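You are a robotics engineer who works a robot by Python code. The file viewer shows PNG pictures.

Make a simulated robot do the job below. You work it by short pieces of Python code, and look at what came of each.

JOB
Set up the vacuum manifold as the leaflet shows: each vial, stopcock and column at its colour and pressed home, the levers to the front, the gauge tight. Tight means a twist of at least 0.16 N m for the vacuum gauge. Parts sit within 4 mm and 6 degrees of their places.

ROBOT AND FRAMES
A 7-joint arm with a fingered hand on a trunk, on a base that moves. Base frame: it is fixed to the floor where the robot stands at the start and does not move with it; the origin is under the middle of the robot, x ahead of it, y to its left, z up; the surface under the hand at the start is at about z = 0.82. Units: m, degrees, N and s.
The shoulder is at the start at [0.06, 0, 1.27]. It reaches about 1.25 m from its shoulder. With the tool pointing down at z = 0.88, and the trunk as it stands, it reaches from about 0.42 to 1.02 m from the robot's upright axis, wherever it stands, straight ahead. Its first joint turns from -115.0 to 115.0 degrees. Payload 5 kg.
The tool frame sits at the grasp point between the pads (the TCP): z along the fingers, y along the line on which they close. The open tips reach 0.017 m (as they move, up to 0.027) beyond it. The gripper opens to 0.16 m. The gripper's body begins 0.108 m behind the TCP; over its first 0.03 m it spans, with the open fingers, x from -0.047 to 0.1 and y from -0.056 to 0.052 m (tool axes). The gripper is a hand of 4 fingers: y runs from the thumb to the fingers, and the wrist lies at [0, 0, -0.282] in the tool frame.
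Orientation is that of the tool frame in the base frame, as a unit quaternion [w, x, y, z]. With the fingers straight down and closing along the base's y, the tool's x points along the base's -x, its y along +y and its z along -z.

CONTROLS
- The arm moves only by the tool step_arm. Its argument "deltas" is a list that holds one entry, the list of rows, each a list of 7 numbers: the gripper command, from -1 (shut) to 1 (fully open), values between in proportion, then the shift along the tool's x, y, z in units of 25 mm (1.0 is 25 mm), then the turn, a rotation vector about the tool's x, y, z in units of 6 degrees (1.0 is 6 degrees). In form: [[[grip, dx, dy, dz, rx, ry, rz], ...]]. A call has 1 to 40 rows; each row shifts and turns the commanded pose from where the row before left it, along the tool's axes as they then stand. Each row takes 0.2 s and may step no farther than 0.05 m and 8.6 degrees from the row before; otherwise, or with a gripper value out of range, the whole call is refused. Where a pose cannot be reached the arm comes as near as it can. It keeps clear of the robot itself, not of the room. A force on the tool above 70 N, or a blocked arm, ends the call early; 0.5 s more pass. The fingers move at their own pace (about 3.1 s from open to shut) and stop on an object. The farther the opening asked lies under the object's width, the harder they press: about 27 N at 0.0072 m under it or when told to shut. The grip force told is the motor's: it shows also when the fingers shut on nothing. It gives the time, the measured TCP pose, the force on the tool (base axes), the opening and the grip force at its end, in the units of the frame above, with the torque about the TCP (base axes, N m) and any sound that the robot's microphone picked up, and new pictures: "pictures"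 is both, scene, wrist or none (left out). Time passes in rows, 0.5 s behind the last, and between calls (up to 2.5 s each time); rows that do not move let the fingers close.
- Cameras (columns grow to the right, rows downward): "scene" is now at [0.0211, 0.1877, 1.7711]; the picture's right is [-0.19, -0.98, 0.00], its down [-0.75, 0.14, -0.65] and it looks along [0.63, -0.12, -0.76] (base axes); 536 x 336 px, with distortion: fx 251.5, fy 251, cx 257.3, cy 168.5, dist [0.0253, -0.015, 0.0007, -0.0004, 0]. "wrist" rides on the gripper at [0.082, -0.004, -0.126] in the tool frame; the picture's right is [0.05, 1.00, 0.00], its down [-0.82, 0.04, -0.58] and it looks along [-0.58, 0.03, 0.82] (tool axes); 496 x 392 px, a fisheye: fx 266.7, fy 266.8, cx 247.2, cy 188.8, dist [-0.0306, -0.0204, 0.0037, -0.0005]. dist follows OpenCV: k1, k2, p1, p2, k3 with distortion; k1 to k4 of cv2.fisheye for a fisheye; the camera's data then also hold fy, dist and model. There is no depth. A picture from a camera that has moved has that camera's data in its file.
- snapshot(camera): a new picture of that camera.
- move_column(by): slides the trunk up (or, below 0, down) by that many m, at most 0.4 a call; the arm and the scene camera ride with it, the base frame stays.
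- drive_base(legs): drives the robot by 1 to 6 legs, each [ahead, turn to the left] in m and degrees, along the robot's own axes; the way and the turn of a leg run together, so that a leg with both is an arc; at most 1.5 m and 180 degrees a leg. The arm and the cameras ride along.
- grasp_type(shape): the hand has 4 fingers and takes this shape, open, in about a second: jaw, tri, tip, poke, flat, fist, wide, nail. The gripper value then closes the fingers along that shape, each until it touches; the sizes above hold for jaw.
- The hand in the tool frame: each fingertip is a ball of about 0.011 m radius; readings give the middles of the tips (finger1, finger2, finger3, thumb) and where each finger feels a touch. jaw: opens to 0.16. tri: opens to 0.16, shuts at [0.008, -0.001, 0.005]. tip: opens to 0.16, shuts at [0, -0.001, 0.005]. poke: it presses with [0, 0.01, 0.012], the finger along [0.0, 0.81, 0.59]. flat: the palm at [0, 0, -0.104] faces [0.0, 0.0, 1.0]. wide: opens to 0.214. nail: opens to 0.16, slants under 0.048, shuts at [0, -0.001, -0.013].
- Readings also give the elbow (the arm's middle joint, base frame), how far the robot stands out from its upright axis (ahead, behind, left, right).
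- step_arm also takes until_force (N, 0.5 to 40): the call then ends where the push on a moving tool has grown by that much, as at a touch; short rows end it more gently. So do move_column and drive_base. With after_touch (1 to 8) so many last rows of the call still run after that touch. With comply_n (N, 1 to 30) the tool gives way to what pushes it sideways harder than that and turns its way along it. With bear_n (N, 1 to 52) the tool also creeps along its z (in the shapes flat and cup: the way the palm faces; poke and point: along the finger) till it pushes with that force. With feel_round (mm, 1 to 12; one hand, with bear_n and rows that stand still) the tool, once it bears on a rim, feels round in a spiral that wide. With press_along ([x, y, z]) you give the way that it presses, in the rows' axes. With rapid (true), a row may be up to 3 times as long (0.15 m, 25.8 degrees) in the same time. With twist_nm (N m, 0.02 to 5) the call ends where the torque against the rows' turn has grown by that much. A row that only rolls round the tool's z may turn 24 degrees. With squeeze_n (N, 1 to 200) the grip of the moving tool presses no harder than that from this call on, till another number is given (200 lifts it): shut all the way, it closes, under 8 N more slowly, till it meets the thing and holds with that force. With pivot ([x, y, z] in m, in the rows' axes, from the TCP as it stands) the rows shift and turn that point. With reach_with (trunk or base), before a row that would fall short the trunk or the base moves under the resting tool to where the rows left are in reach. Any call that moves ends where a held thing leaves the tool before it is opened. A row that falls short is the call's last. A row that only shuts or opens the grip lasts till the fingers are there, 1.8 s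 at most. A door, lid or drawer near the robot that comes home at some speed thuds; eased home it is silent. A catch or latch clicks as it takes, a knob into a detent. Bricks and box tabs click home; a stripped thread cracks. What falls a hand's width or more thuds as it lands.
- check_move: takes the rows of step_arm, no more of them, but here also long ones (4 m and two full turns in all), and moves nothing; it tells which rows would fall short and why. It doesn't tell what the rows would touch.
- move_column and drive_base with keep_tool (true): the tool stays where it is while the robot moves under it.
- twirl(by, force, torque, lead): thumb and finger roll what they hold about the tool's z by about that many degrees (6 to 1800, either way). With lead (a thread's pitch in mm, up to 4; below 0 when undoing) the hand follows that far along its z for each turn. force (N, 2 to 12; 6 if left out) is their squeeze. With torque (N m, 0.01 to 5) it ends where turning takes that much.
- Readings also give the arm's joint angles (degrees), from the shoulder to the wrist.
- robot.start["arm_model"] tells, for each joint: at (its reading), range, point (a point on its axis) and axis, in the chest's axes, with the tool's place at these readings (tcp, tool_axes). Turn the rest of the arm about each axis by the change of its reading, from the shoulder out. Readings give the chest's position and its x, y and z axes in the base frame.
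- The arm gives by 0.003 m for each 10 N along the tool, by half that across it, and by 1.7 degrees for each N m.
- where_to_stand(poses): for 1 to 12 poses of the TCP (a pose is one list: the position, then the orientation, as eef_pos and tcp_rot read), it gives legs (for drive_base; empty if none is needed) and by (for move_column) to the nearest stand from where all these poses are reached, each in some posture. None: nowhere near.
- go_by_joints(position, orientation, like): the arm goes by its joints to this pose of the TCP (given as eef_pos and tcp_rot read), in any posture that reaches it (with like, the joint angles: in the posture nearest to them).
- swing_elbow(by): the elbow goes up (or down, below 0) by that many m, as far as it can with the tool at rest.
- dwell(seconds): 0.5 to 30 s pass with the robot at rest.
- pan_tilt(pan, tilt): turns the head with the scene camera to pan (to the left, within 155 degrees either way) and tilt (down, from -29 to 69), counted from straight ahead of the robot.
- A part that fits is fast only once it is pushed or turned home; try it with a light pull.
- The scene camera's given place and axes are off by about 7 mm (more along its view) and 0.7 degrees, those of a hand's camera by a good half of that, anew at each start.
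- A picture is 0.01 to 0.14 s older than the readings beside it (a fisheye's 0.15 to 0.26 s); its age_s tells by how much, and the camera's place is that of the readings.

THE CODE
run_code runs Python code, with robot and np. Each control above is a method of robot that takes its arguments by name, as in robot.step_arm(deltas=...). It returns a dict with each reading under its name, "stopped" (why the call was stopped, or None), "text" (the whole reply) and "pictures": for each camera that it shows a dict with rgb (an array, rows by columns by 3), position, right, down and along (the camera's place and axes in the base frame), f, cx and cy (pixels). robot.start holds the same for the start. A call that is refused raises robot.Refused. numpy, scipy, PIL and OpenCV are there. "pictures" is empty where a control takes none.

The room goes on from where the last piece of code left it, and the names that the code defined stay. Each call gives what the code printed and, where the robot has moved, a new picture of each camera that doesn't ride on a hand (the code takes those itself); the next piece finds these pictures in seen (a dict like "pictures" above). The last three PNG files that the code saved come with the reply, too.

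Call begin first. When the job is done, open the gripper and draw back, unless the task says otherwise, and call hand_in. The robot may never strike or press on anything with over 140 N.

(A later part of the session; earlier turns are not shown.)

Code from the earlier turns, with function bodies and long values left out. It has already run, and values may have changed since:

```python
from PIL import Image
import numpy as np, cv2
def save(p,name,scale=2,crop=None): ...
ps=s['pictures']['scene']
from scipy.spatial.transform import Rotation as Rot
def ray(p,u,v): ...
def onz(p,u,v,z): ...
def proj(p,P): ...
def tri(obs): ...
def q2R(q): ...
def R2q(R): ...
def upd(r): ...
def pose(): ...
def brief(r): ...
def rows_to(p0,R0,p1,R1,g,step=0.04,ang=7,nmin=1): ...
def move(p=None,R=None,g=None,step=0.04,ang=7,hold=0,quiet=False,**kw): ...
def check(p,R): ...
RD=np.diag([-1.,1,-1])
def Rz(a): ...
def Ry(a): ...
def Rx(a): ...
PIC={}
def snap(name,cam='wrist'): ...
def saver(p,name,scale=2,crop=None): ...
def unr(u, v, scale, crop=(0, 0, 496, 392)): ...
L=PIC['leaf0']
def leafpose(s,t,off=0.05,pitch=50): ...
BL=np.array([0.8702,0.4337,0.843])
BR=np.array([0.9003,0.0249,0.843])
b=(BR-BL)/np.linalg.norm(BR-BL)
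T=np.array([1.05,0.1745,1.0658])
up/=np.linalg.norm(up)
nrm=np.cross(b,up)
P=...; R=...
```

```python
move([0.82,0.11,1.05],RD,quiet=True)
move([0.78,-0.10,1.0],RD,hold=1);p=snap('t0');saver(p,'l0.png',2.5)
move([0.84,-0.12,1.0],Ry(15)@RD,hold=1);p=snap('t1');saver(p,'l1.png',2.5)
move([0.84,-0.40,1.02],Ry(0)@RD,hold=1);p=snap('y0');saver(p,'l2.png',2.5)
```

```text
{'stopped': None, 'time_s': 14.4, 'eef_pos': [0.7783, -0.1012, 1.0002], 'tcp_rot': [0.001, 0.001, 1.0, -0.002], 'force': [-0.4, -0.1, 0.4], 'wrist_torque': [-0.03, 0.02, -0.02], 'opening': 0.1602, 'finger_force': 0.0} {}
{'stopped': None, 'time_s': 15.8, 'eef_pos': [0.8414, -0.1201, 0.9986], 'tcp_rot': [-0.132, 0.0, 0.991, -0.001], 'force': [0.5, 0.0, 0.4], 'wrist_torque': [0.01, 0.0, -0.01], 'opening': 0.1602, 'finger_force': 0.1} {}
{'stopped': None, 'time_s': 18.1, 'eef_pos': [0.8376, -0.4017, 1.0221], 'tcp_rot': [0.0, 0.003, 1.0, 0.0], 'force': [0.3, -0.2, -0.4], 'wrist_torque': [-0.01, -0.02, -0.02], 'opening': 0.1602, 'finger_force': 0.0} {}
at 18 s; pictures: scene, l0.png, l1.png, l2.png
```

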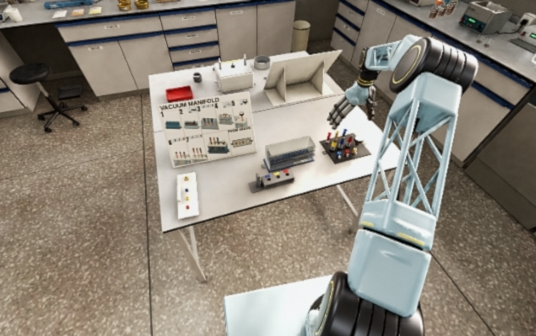

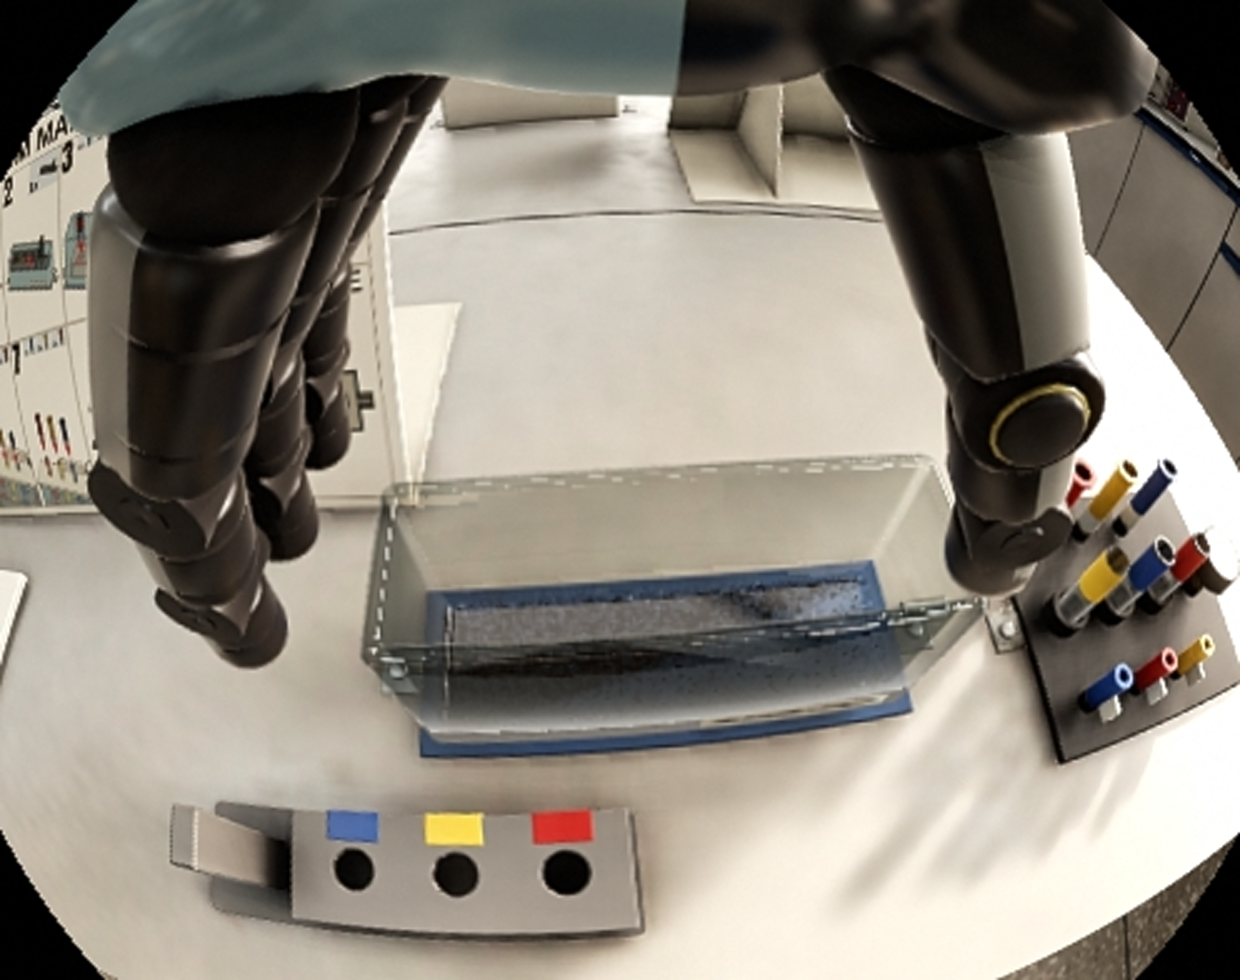

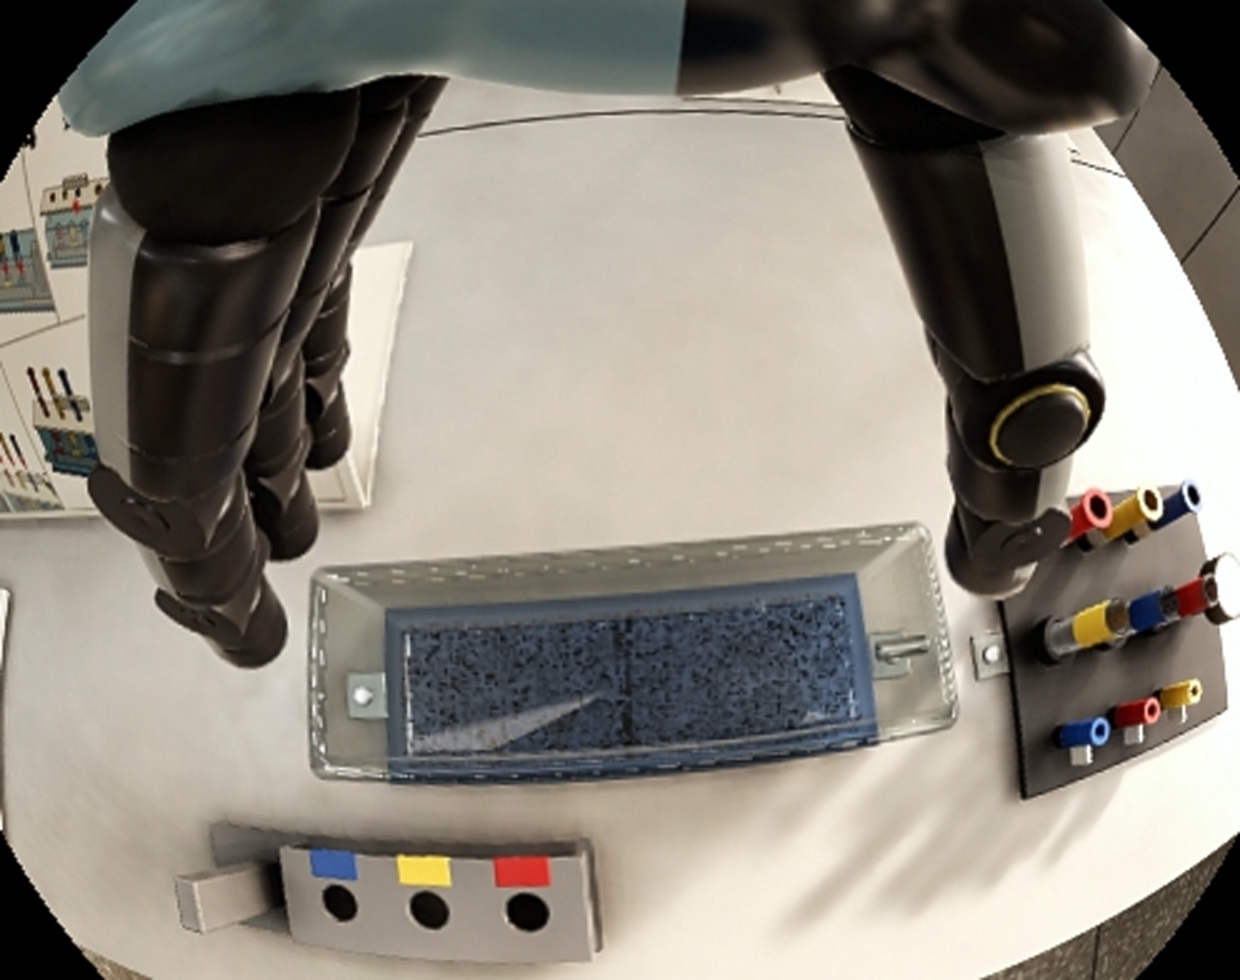

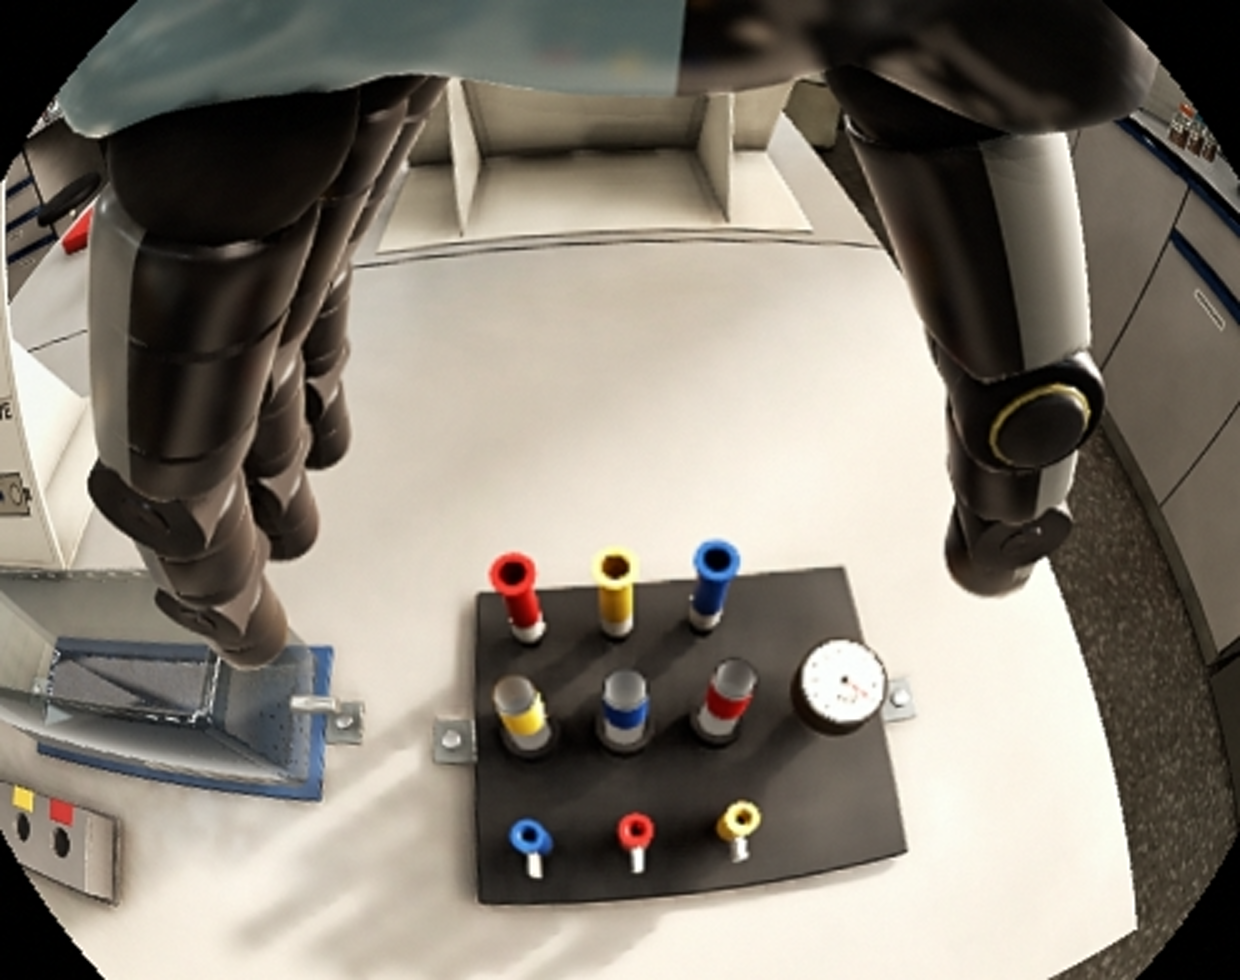

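```python
def camR(p): return np.stack([p['right'],p['down'],p['along']],1)
for k,p in PIC.items():
    if 'pose' in p:
        t,R=p['pose']; print(k,R.T@(p['position']-t),np.degrees(Rot.from_matrix(R.T@camR(p)).as_rotvec()),p['age_s'])
for i in range(3):
    r=upd(robot.dwell(seconds=0.5)); brief(r); p=snap('tmp'); print(p['position'],p['along'],p['right'],r['joint angles'])
print(r['text'])
```

```text
leaf0 [ 0.0813 -0.0061 -0.1277] [-28.1628 -26.7156  83.9287] 0.213
leafU0 [ 0.08   -0.0036 -0.1264] [-27.9758 -26.7214  83.9955] 0.203
leafU1 [ 0.0813 -0.0039 -0.1251] [-28.1706 -26.9127  84.0055] 0.216
leafU2 [ 0.0836 -0.0056 -0.127 ] [-28.2255 -26.6874  84.0256] 0.203
leafL0 [ 0.0827 -0.0048 -0.1262] [-28.0607 -26.5917  84.2255] 0.223
leafL1 [ 0.0826 -0.0034 -0.126 ] [-28.0646 -26.8321  84.0871] 0.193
leafL2 [ 0.0816 -0.0021 -0.1269] [-28.2019 -26.7108  84.0634] 0.196
t0 [ 0.0823 -0.0029 -0.1252] [-28.178  -26.6577  83.9858] 0.212
t1 [ 0.0834 -0.004  -0.1275] [-28.2567 -26.7132  84.1261] 0.192
y0 [ 0.0825 -0.0041 -0.1258] [-28.1687 -26.6027  83.8275] 0.215
{'stopped': None, 'time_s': 18.6, 'eef_pos': [0.838, -0.4007, 1.0216], 'tcp_rot': [0.0, 0.003, 1.0, -0.001], 'force': [0.1, -0.1, -0.3], 'wrist_torque': [-0.02, -0.02, -0.03], 'opening': 0.1602, 'finger_force': 0.0} {'mean force': [0.14, 0.0, 0.04]}
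[ 0.7559 -0.4042  1.1482] [ 0.5757  0.027  -0.8173] [-0.048   0.9988 -0.0008] [35.7, 60.3, 18.0, 59.9, -17.8, 62.2, -107.9]
{'stopped': None, 'time_s': 19.1, 'eef_pos': [0.8381, -0.4007, 1.0214], 'tcp_rot': [0.0, 0.003, 1.0, 0.0], 'force': [-0.3, 0.5, -0.2], 'wrist_torque': [0.01, 0.01, 0.04], 'opening': 0.1602, 'finger_force': 0.2} {'mean force': [-0.07, -0.17, -0.05]}
[ 0.756  -0.4042  1.148 ] [ 0.5757  0.0271 -0.8173] [-0.0481  0.9988 -0.0007] [35.7, 60.4, 18.0, 59.8, -17.8, 62.3, -107.9]
{'stopped': None, 'time_s': 19.6, 'eef_pos': [0.8381, -0.4007, 1.0214], 'tcp_rot': [0.0, 0.003, 1.0, -0.001], 'force': [-0.7, -0.4, -0.3], 'wrist_torque': [-0.03, -0.01, -0.01], 'opening': 0.1602, 'finger_force': 0.0} {'mean force': [0.09, 0.2, -0.2]}
[ 0.756  -0.4042  1.1479] [ 0.5757  0.0271 -0.8173] [-0.0481  0.9988 -0.0007] [35.7, 60.4, 18.0, 59.8, -17.8, 62.3, -107.9]
time_s: 19.6
eef_pos: [0.8381, -0.4007, 1.0214]
tcp_rot: [0.0, 0.003, 1.0, -0.001]
force: [-0.7, -0.4, -0.3]
mean force: [0.09, 0.2, -0.2]
wrist_torque: [-0.03, -0.01, -0.01]
opening: 0.1602
finger_force: 0.0
shape: jaw
fingertips: [[0.0302, 0.0897, 0.0048], [-0.0001, 0.0902, 0.0052], [-0.0296, 0.0895, 0.0059], [-0.0002, -0.0923, 0.0037]]
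joint angles: [35.7, 60.4, 18.0, 59.8, -17.8, 62.3, -107.9]
elbow: [0.4372, -0.2541, 1.4785]
trunk travel left (down, up): [-0.625, 0.365]
robot x, y, heading: [-0.002, -0.0008, 0.1]
stands out: [0.899, 0.31, 0.35, 0.508]
chest position: [0.0011, -0.0002, 1.27]
chest axes: [[1.0, 0.0, -0.0001], [0.0, 1.0, 0.0001], [0.0001, -0.0001, 1.0]]
head pan, tilt: [-10.8, 49.8]
at 20 s; pictures: scene
```

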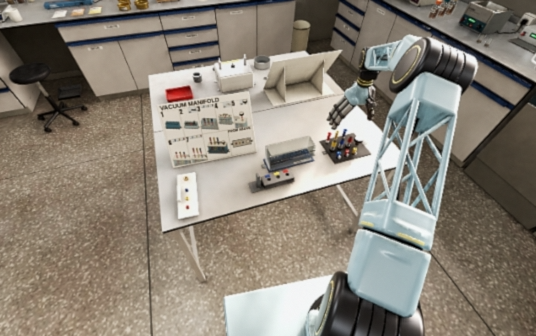

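```python
def settle(t=0.5): return upd(robot.dwell(seconds=t))
def look(name,p=None,R=None,**kw):
    if p is not None or R is not None: 
        r=move(p,R,quiet=True,**kw)
        if r['stopped']: print('STOP',r['stopped'])
    r=settle(0.8); q=snap(name); q['r']=r
    return q
def Rt(yaw,pitch=0,roll=0): return Rz(yaw)@Ry(pitch)@Rx(roll)@RD
views=[('c0',[0.72,-0.05,1.02],Rt(0)),('c1',[0.70,-0.03,0.99],Rt(50,0)),('c2',[0.71,-0.03,1.06],Rt(0,20)),('c3',[0.70,-0.03,1.0],Rt(-45,-15)),('c4',[0.71,-0.05,1.0],Rt(-90)),('c5',[0.71,-0.03,1.0],Rt(-135,10)),('c6',[0.70,-0.04,1.0],Rt(-180)),('c7',[0.70,-0.04,1.08],Rt(-220,15))]
move([0.78,-0.2,1.06],RD,quiet=True)
for n,P,R in views:
    q=look(n,P,R,ang=8); print(n,q['r']['eef_pos'],q['r']['joint angles'],np.degrees(Rot.from_matrix(R.T@pose()[1]).as_rotvec()))
def sheet(names,fn,scale=1.0,cols=3):
    ims=[cv2.resize(np.ascontiguousarray(PIC[n]['rgb'][::-1,::-1]),None,fx=scale,fy=scale,interpolation=cv2.INTER_CUBIC) for n in names]
    while len(ims)%cols: ims.append(ims[0]*0)
    Image.fromarray(np.vstack([np.hstack(ims[i:i+cols]) for i in range(0,len(ims),cols)])).save(fn)
sheet([v[0] for v in views][:4],'l0.png',1.5,2);sheet([v[0] for v in views][4:],'l1.png',1.5,2)
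```

```text
c0 [0.7193, -0.049, 1.0196] [17.7, 39.5, 17.8, 103.6, -17.9, 39.6, -79.4] [ 0.1146 -0.1146  0.3438]
c1 [0.7007, -0.0302, 0.9904] [24.5, 42.8, 28.7, 107.1, -32.0, 38.2, -116.7] [ 0.1522 -0.0554 -0.1584]
c2 [0.7103, -0.031, 1.0599] [15.2, 45.4, 19.4, 88.1, -14.3, 69.6, -81.5] [ 0.0199  0.1487 -0.1128]
c3 [0.6999, -0.0282, 1.0001] [-7.9, 35.6, -7.1, 115.2, -20.1, 20.3, -24.1] [-0.1095  0.002   0.0764]
c4 [0.7093, -0.0518, 0.9994] [1.8, 39.2, -3.4, 105.1, 3.3, 36.1, -7.2] [ 0.3242 -0.1621  0.    ]
c5 [0.7121, -0.0293, 1.0] [2.1, 37.1, -5.0, 110.5, 23.7, 28.1, 18.5] [0.0992 0.2361 0.1232]
c6 [0.699, -0.0403, 0.9987] [-16.1, 40.9, -25.6, 107.4, 27.4, 37.5, 63.9] [-0.2292  0.2292  0.    ]
c7 [0.6993, -0.0404, 1.0806] [-36.6, 35.7, -45.6, 114.9, 31.6, 30.1, 103.0] [-0.0455 -0.3178  0.0787]
at 41 s; pictures: scene, l0.png, l1.png
```

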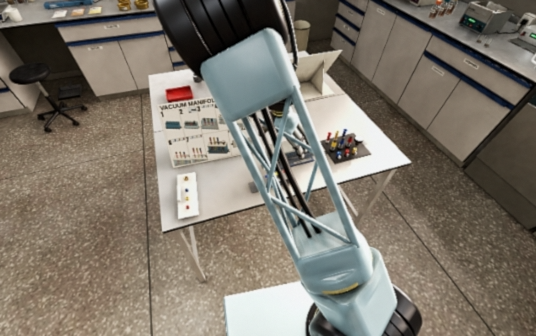

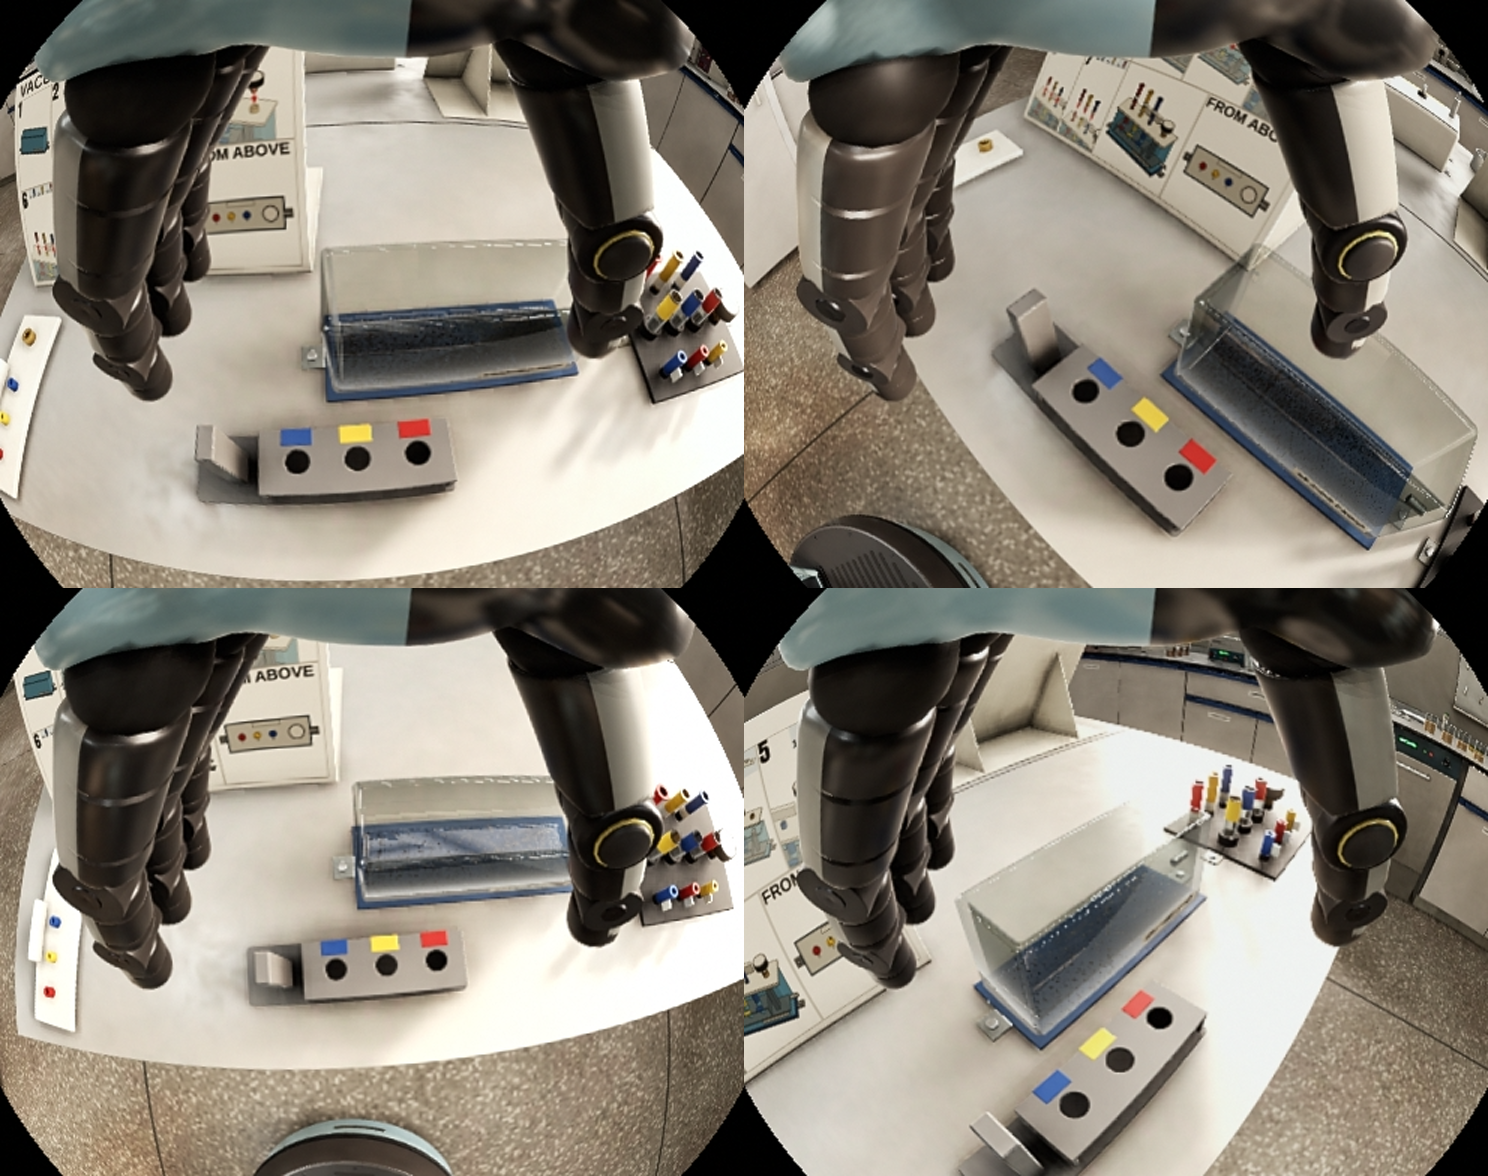

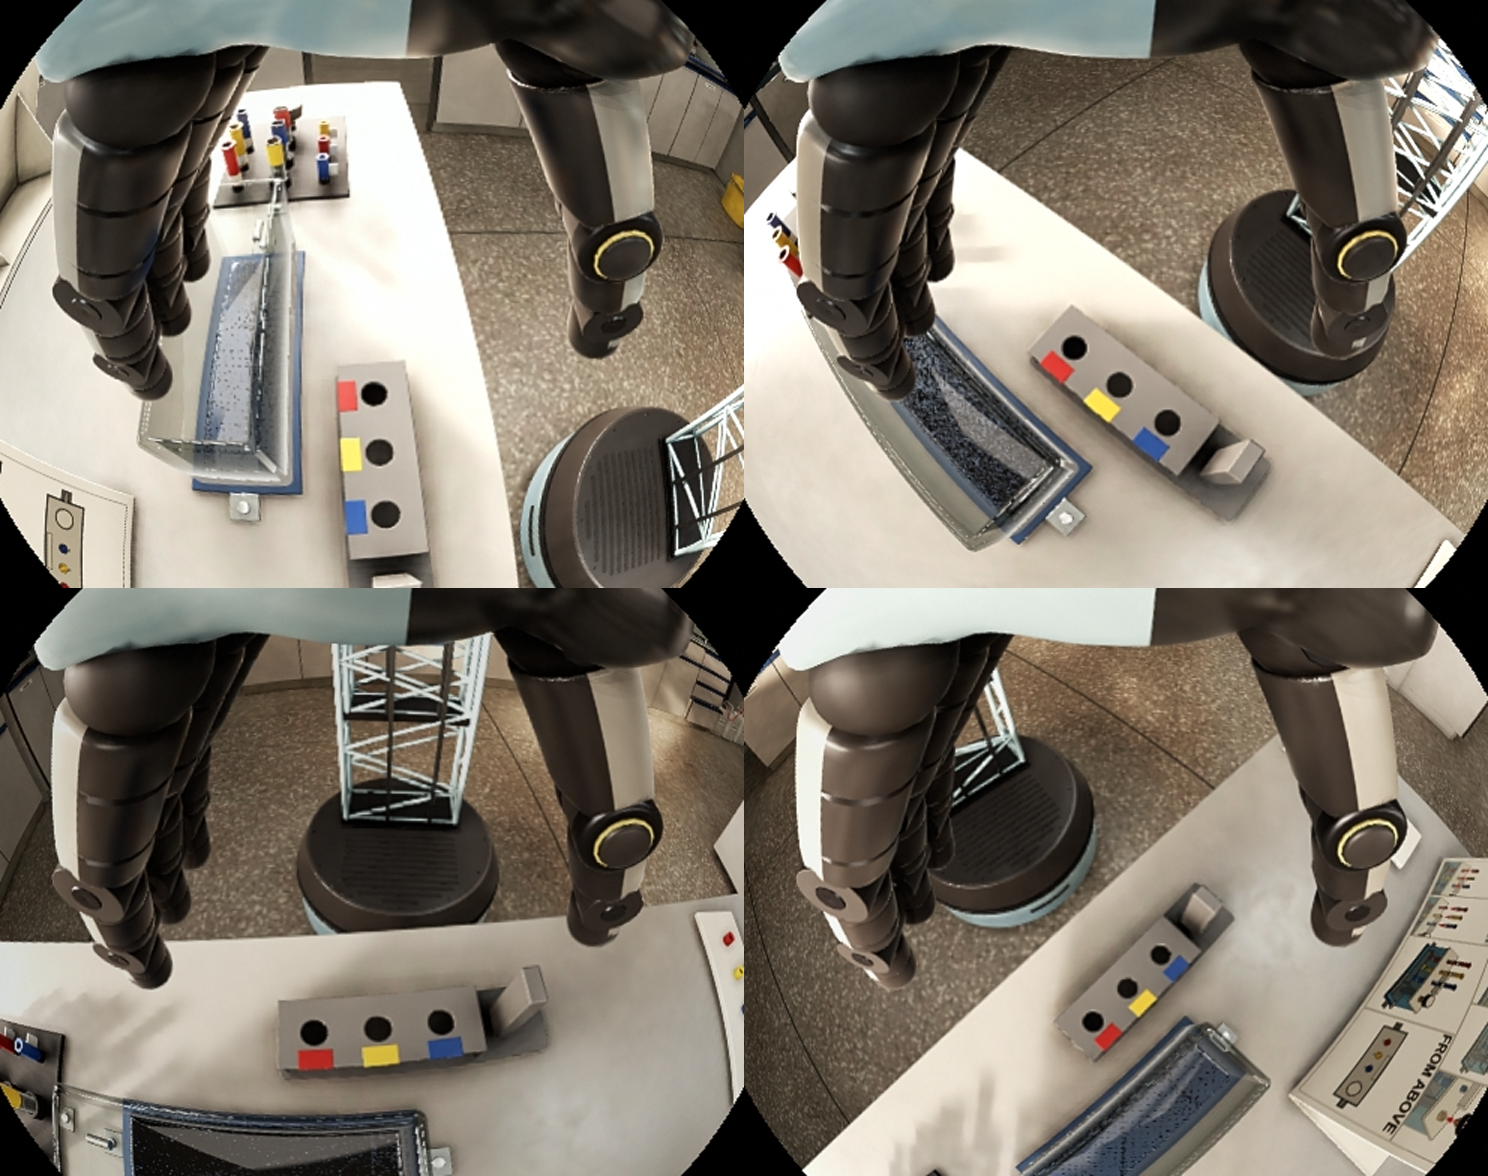

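```python
from scipy import ndimage as ndi
from scipy.optimize import least_squares
def ortho(p,c,z,half=(0.06,0.12),res=0.0005,yaw=0):
    # picture up = +x', right = -y'
    nx=int(2*half[0]/res);ny=int(2*half[1]/res)
    a=half[0]-(np.arange(nx)+.5)*res; bb=half[1]-(np.arange(ny)+.5)*res
    A,B=np.meshgrid(a,bb,indexing='ij');cs,sn=np.cos(np.radians(yaw)),np.sin(np.radians(yaw))
    P=np.stack([c[0]+A*cs-B*sn,c[1]+A*sn+B*cs,A*0+z],-1)
    uv=proj(p,P).astype(np.float32)
    return cv2.remap(np.ascontiguousarray(p['rgb']),uv[...,0],uv[...,1],cv2.INTER_CUBIC),P
names=['c%d'%i for i in range(8)]
X0={}
for n,(a,c) in dict(hB=((297,461),(441,1022-588)),hY=((357,458),(378,1028-588)),hR=((418,452),(314,1032-588)),lB=((296,437),(446,1048-588)),lY=((355,434),(381,1056-588)),lR=((414,428),(316,1060-588))).items():
    X,e=tri([(PIC['c0'],*unr(*a,1.5)),(PIC['c6'],*unr(*c,1.5))]);X0[n]=X;print(n,X,e)
def feat(p,n,X):
    im,P=ortho(p,X,X[2],(0.018,0.018),0.00025);im=im.astype(float)
    if n[0]=='h': f=-im.sum(2)
    elif n=='lB': f=im[...,2]-im[...,0]
    elif n=='lY': f=im[...,1]-im[...,2]
    else: f=im[...,0]-im[...,1]
    f=ndi.gaussian_filter(f,1);c=f.shape[0]//2
    inn=np.median(f[c-8:c+8,c-8:c+8]);out=np.median(f[[0,-1],:]) if n[0]!='h' else np.median(f[:,[0,-1]])
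    lab,_=ndi.label(f>(inn+out)/2);m=ndi.binary_fill_holes(lab==lab[c,c])
    return P[m].mean(0),m.sum()*0.0625
obs=[]
for k in names:
    row=[]
    for n,X in X0.items():
        Y,a=feat(PIC[k],n,X);Y,a=feat(PIC[k],n,Y);obs.append((k,n,proj(PIC[k],Y)));row.append((np.round((Y-X)[:2]*1000,1).tolist(),int(a)))
    print(k,row)
```

```text
hB [0.6982 0.0073 0.8524] [array([1.3, 0.1]), array([ 1.4, -0.2])]
hY [ 0.704  -0.0371  0.8527] [array([ 1.3, -0. ]), array([ 1.4, -0.1])]
hR [ 0.7101 -0.0817  0.8529] [array([ 1.5, -0.2]), array([1.6, 0. ])]
lB [0.7174 0.0106 0.8517] [array([1.5, 0.1]), array([ 1.6, -0.2])]
lY [ 0.7238 -0.0341  0.8497] [array([ 1.4, -0. ]), array([ 1.6, -0.1])]
lR [ 0.73   -0.0787  0.8505] [array([ 1.5, -0.2]), array([ 1.7, -0. ])]
c0 [([-0.2, -1.5], 279), ([0.1, -1.6], 282), ([-0.0, -1.4], 281), ([0.3, -1.6], 311), ([0.7, -1.3], 325), ([0.4, -1.8], 315)]
c1 [([3.0, -1.4], 271), ([3.3, -1.6], 284), ([3.2, -1.5], 281), ([3.5, -1.2], 319), ([4.0, -0.7], 329), ([3.7, -1.4], 323)]
c2 [([1.1, -1.2], 281), ([1.6, -1.2], 287), ([1.4, -0.9], 284), ([1.4, -1.5], 305), ([1.5, -1.3], 322), ([1.2, -1.5], 314)]
c3 [([-0.8, -2.4], 288), ([-0.5, -2.3], 293), ([-0.8, -1.7], 276), ([-0.3, -2.8], 311), ([0.5, -3.1], 328), ([-0.1, -3.1], 323)]
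c4 [([0.3, -1.8], 290), ([0.8, -1.8], 292), ([0.7, -1.5], 282), ([0.6, -2.3], 318), ([0.6, -2.5], 332), ([0.5, -2.7], 327)]
c5 [([-1.5, -0.6], 286), ([-0.9, -0.7], 285), ([-1.1, -0.4], 283), ([-1.2, -1.0], 325), ([-1.7, -1.3], 333), ([-1.6, -1.6], 328)]
c6 [([-0.1, 1.1], 273), ([0.2, 1.1], 282), ([0.2, 1.4], 286), ([-0.2, 1.0], 330), ([-0.9, 1.1], 336), ([-0.8, 0.9], 329)]
c7 [([1.3, 1.1], 270), ([1.6, 1.3], 281), ([1.4, 1.6], 283), ([1.4, 1.2], 314), ([1.0, 1.4], 313), ([0.9, 1.0], 314)]
at 41 s; pictures: none, as the robot has not moved
```

```python
def corr(p,e):
    q=dict(p);R=camR(p);u,s_,vt=np.linalg.svd(R);R=u@vt
    q['position']=np.array(p['position'])+R@e[:3];R2=R@Rot.from_rotvec(e[3:6]).as_matrix()
    q['right'],q['down'],q['along']=R2.T; 
    if len(e)>6: q['f']=p['f']*(1+e[6]);q['fy']=p['fy']*(1+e[6])
    return q
def pert(p,w):
    q=dict(p);q['position']=p['position']+w[:3];R2=Rot.from_rotvec(w[3:]).as_matrix()@camR(p);q['right'],q['down'],q['along']=R2.T;return q
def bundle(obs,X0,sp=0.0005,sr=0.1,ne=6,pv=True,e0=None):
    ks=sorted({o[0] for o in obs});ns=list(X0)
    def res(x):
        e=x[:ne];X=x[ne:ne+3*len(ns)].reshape(-1,3);W=x[ne+3*len(ns):].reshape(-1,6)
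        cams={k:pert(corr(PIC[k],e),W[i]) if pv else corr(PIC[k],e) for i,k in enumerate(ks)}
        r=[(proj(cams[k],X[ns.index(n)])-uv)/0.25 for k,n,uv in obs]
        return np.concatenate(r+[e[:3]/0.004,e[3:6]/np.radians(0.45),e[6:]/0.005,(W[:,:3]/sp).ravel(),(W[:,3:]/np.radians(sr)).ravel()])
    x0=np.concatenate([np.zeros(ne)]+[X0[n] for n in ns]+[np.zeros(6*len(ks))])
    s=least_squares(res,x0,x_scale=1e-3);x=s.x
    cov=np.linalg.inv(s.jac.T@s.jac);sd=np.sqrt(np.diag(cov))
    print('e',x[:3]*1000,np.degrees(x[3:6]),x[6:ne],'sd',sd[:3]*1000,np.degrees(sd[3:6]),'rms px',np.sqrt(np.mean(s.fun[:2*len(obs)]**2))*.25,'cost',2*s.cost,len(s.fun)-len(x))
    W=x[ne+3*len(ns):].reshape(-1,6)
    return x[:ne],dict(zip(ns,x[ne:ne+3*len(ns)].reshape(-1,3))),dict(zip(ks,W))
e,X,W=bundle(obs,X0,pv=False);print(X)
e,X,W=bundle(obs,X0);print(X)
for k,w in W.items(): print(k,w[:3]*1000,np.degrees(w[3:]))
```

```text
e [ 2.1685 -6.5987  5.4295] [-0.7682 -0.2698  0.3508] [] sd [0.4749 0.7029 0.6206] [0.1105 0.072  0.1274] rms px 0.5255427766438308 cost 432.97534573724494 78
{'hB': array([0.6994, 0.0057, 0.8519]), 'hY': array([ 0.7051, -0.0377,  0.852 ]), 'hR': array([ 0.7106, -0.0813,  0.852 ]), 'lB': array([0.7184, 0.0085, 0.8525]), 'lY': array([ 0.7241, -0.035 ,  0.8524]), 'lR': array([ 0.7297, -0.0786,  0.8523])}
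e [ 2.1383 -1.7372  1.6852] [-0.1097 -0.1624  0.0512] [] sd [1.2295 1.799  2.0675] [0.2646 0.2365 0.339 ] rms px 0.05585225249414921 cost 17.9921141171744 78
{'hB': array([0.6989, 0.0063, 0.8523]), 'hY': array([ 0.7049, -0.0378,  0.8523]), 'hR': array([ 0.7108, -0.082 ,  0.8522]), 'lB': array([0.7182, 0.0092, 0.8528]), 'lY': array([ 0.7242, -0.0349,  0.8527]), 'lR': array([ 0.7302, -0.0792,  0.8525])}
c0 [ 0.5495 -0.2138  0.0194] [-0.0424 -0.112  -0.0248]
c1 [-0.4227  0.1999 -0.1501] [0.0337 0.0869 0.002 ]
c2 [ 0.0974 -0.2669 -0.0272] [-0.0659 -0.0233 -0.0093]
c3 [0.2607 0.1979 0.2479] [ 0.012  -0.0654  0.0117]
c4 [-0.6659  0.2872 -0.051 ] [ 0.0572  0.1247 -0.0255]
c5 [ 0.173   0.163  -0.1306] [ 0.0376 -0.0367  0.0127]
c6 [ 0.1177 -0.1704  0.1269] [-0.0289 -0.0153  0.0242]
c7 [-0.1096 -0.1969 -0.0353] [-0.0525  0.0282  0.0244]
at 41 s; pictures: none, as the robot has not moved
```

```python
E=e.copy();WW=dict(W)
def C(k):
    q=corr(PIC[k],E)
    return pert(q,WW[k]) if k in WW else q
def zoom(k,P,half=60,scale=6,marks=None,rot=True):
    q=C(k);u,v=proj(q,P);u0=int(np.clip(round(u)-half,0,496-2*half));v0=int(np.clip(round(v)-half,0,392-2*half))
    im=cv2.resize(np.ascontiguousarray(q['rgb'][v0:v0+2*half,u0:u0+2*half]),None,fx=scale,fy=scale,interpolation=cv2.INTER_CUBIC)
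    if marks is not None:
        for m in marks:
            m=np.array(m,float)
            uv=((proj(q,m)-[u0,v0]+.5)*scale-.5)
            if uv.ndim==1: cv2.circle(im,tuple(np.round(uv*16).astype(int)),2*16,(0,255,0),-1,cv2.LINE_AA,4)
            else: cv2.polylines(im,[np.round(uv*16).astype(np.int32)],False,(0,255,0),1,cv2.LINE_AA,4)
    im=np.ascontiguousarray(im[::-1,::-1]);cv2.putText(im,k,(4,16),0,0.55,(255,0,255),2)
    return im,(u0,v0,u0+2*half,v0+2*half)
ZI={}
def zsheet(ks,P,fn,half=60,scale=4,marks=None,cols=3):
    ims=[];info=[]
    for i,k in enumerate(ks):
        im,cr=zoom(k,P[i] if np.ndim(P)==2 else P,half,scale,marks);ims.append(im);info.append((k,cr))
    while len(ims)%cols: ims.append(ims[0]*0)
    Image.fromarray(np.vstack([np.hstack(ims[i:i+cols]) for i in range(0,len(ims),cols)])).save(fn)
    ZI[fn]=(info,half,scale,cols)
def zp(fn,u,v):
    info,half,scale,cols=ZI[fn];w=2*half*scale;i=int(v//w)*cols+int(u//w);k,cr=info[i]
    return (C(k),)+unr(u%w,v%w,scale,cr)
def ztri(fn,*pts): return tri([zp(fn,*p) for p in pts])
zsheet(['c0','c1','c2','c5','c6','c7'],[0.694,0.055,0.87],'a.png',50,5)
zsheet(['c0','c1','c2','c3','c4','c5'],[0.81,-0.02,0.87],'b.png',62,4)
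```

```text
at 41 s; pictures: a.png, b.png
```

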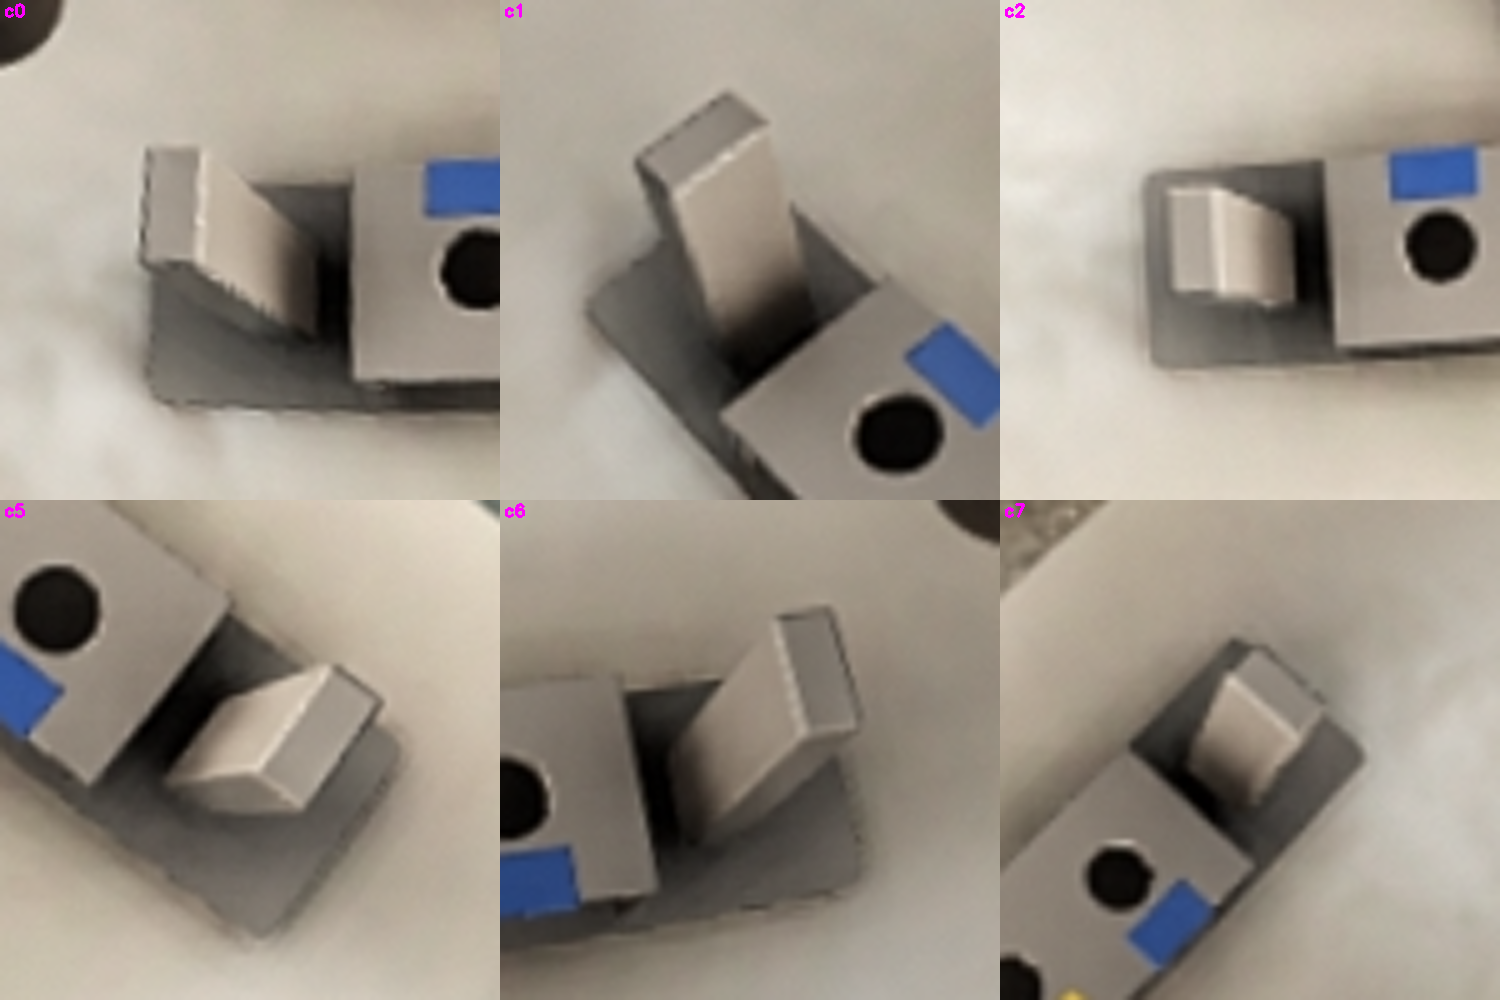

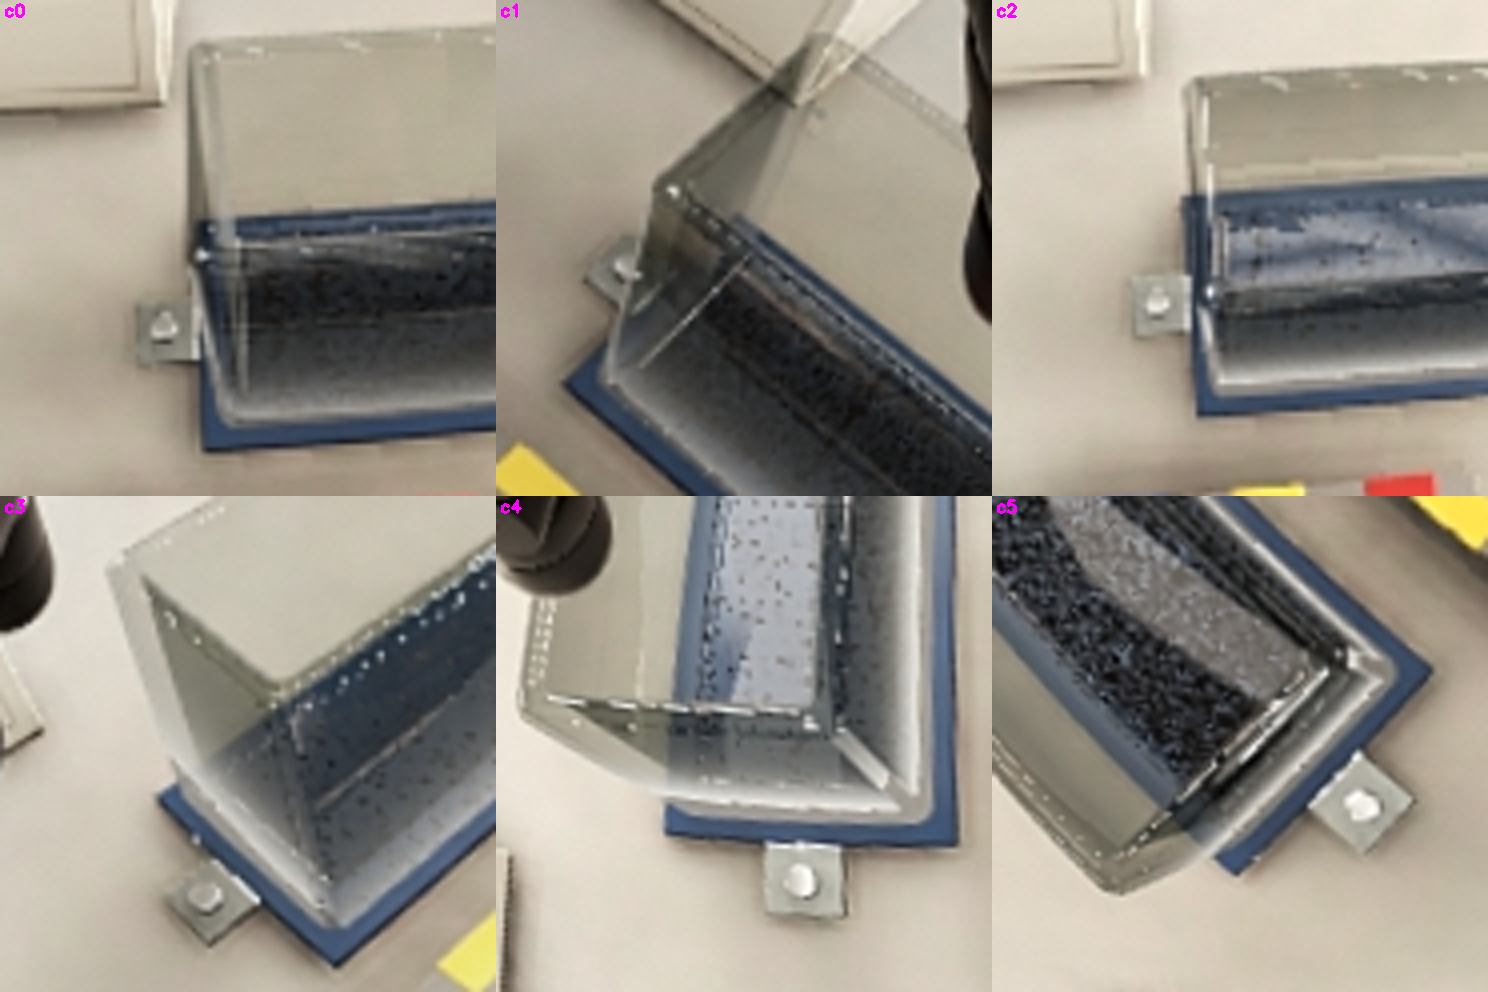

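```python
print('post far-in',ztri('a.png',(203,148),(766,122),(1219,187),(258,770),(805,735),(1300,737)))
print('post near-in',ztri('a.png',(196,263),(674,194),(1222,290),(328,666),(777,616),(1230,677)))
print('post far-out',ztri('a.png',(147,149),(728,92),(1168,190),(301,808),(859,727),(1326,711)))
print('post near-out',ztri('a.png',(141,261),(636,160),(1173,290),(382,702),(832,606),(1256,648)))
print('plate near-out',ztri('a.png',(150,402),(584,307),(1150,367),(405,742),(1234,636)))
print('plate far-out',ztri('a.png',(1145,172),(259,945),(864,884),(1367,757)))
print('block near',ztri('a.png',(354,378),(721,414),(1335,346),(229,600),(622,675),(1130,747)))
print('block far',ztri('a.png',(353,168),(876,284),(1324,160),(90,783),(657,888),(1253,863)))
print('base nearL',ztri('b.png',(203,449),(562,383),(1198,414),(335,966),(959,846),(1433,671)))
print('base farL',ztri('b.png',(1183,197),(157,797),(666,834),(1234,876)))
print('bolt',ztri('b.png',(164,324),(1157,301),(206,895),(800,880),(1361,805)))
print('top farL',ztri('b.png',(190,44),(820,28),(1185,78),(516,716),(1114,898)))
for n,P,R in [('t2',[0.88,-0.13,1.02],Rt(7,20)),('t3',[0.82,-0.15,1.02],Rt(-83,20)),('t4',[0.80,-0.13,1.02],Rt(-173,10))][::-1]:
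    q=look(n,P,R,ang=8)
move([0.83,-0.3,1.06],Rt(0),quiet=True)
for n,P,R in [('y1',[0.83,-0.42,1.0],Rt(7,0)),('y2',[0.80,-0.42,1.0],Rt(7,-25)),('y3',[0.83,-0.42,1.0],Rt(-83,0)),('y4',[0.83,-0.42,1.0],Rt(-173,0))]:
    q=look(n,P,R,ang=8);print(q['r']['joint angles'])
sheet(['t2','t3','t4'],'l0.png',1.5,2);sheet(['y1','y2','y3','y4'],'l1.png',1.5,2)
```

```text
post far-in (array([0.7046, 0.0532, 0.9082]), [array([-0. ,  0.5]), array([-0.3, -0.2]), array([ 0.7, -0.3]), array([ 0.8, -0.5]), array([-0.4,  0.2]), array([0.8, 0.1])])
post near-in (array([0.6814, 0.05  , 0.9079]), [array([-0.4,  0.5]), array([ 0., -0.]), array([0.2, 0. ]), array([-0.4, -0.1]), array([-0. , -0.4]), array([0.5, 0.3])])
post far-out (array([0.7031, 0.0652, 0.9065]), [array([-0.8,  0.4]), array([-0.8, -0.2]), array([-0.1, -0.4]), array([-0.3, -0.6]), array([-0.5, -0. ]), array([0.3, 0.9])])
post near-out (array([0.6796, 0.0616, 0.9079]), [array([-0.4,  0.2]), array([-0.4,  0.3]), array([ 0.1, -0.6]), array([0.4, 0. ]), array([ 0.1, -0.5]), array([-0. ,  0.7])])
plate near-out (array([0.6576, 0.0917, 0.8265]), [array([-0.5,  0.3]), array([0.4, 0.3]), array([-0.7, -0.4]), array([-0. , -0.7]), array([-0. ,  0.4])])
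plate far-out (array([0.7158, 0.0999, 0.8245]), [array([-0., -0.]), array([-0.1,  0.4]), array([ 0.1, -0.3]), array([-0.2,  0.1])])
block near (array([0.6702, 0.0327, 0.8525]), [array([0.3, 0.3]), array([-0.1,  0.2]), array([-0.1,  0.1]), array([-0.6, -0.7]), array([0.6, 0.1]), array([ 0.6, -0. ])])
block far (array([0.7191, 0.0398, 0.8504]), [array([ 0.1, -1. ]), array([-2.4,  0.9]), array([ 0. , -0.8]), array([-0.7, -0.2]), array([-0.3, -0. ]), array([0.3, 0.1])])
base nearL (array([ 0.7602, -0.0074,  0.8247]), [array([-0.1, -0.2]), array([-0.2,  0. ]), array([ 0.3, -0.6]), array([ 0.4, -0. ]), array([0.8, 0.3]), array([-0. ,  0.3])])
base farL (array([0.848 , 0.0034, 0.8239]), [array([-0. ,  0.3]), array([ 0.3, -0.2]), array([-0. ,  0.3]), array([-0.2,  0.2])])
bolt (array([0.8028, 0.0098, 0.8279]), [array([ 0. , -0.5]), array([-0.1,  0. ]), array([0.3, 0.4]), array([0., 0.]), array([ 0. , -0.1])])
top farL (array([ 0.8417, -0.0041,  0.925 ]), [array([0.3, 0.5]), array([-0.6, -0.1]), array([-0.2, -0.2]), array([-0.5, -0.5]), array([-0.3, -0.1])])
[36.8, 62.1, 17.5, 58.9, -17.8, 61.4, -116.7]
[53.9, 53.8, 29.4, 86.6, -12.4, 25.8, -125.7]
[25.6, 60.8, -6.2, 59.6, 6.1, 59.8, -38.9]
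[17.4, 63.1, -24.5, 58.8, 24.7, 62.9, 42.0]
at 64 s; pictures: scene, l0.png, l1.png
```

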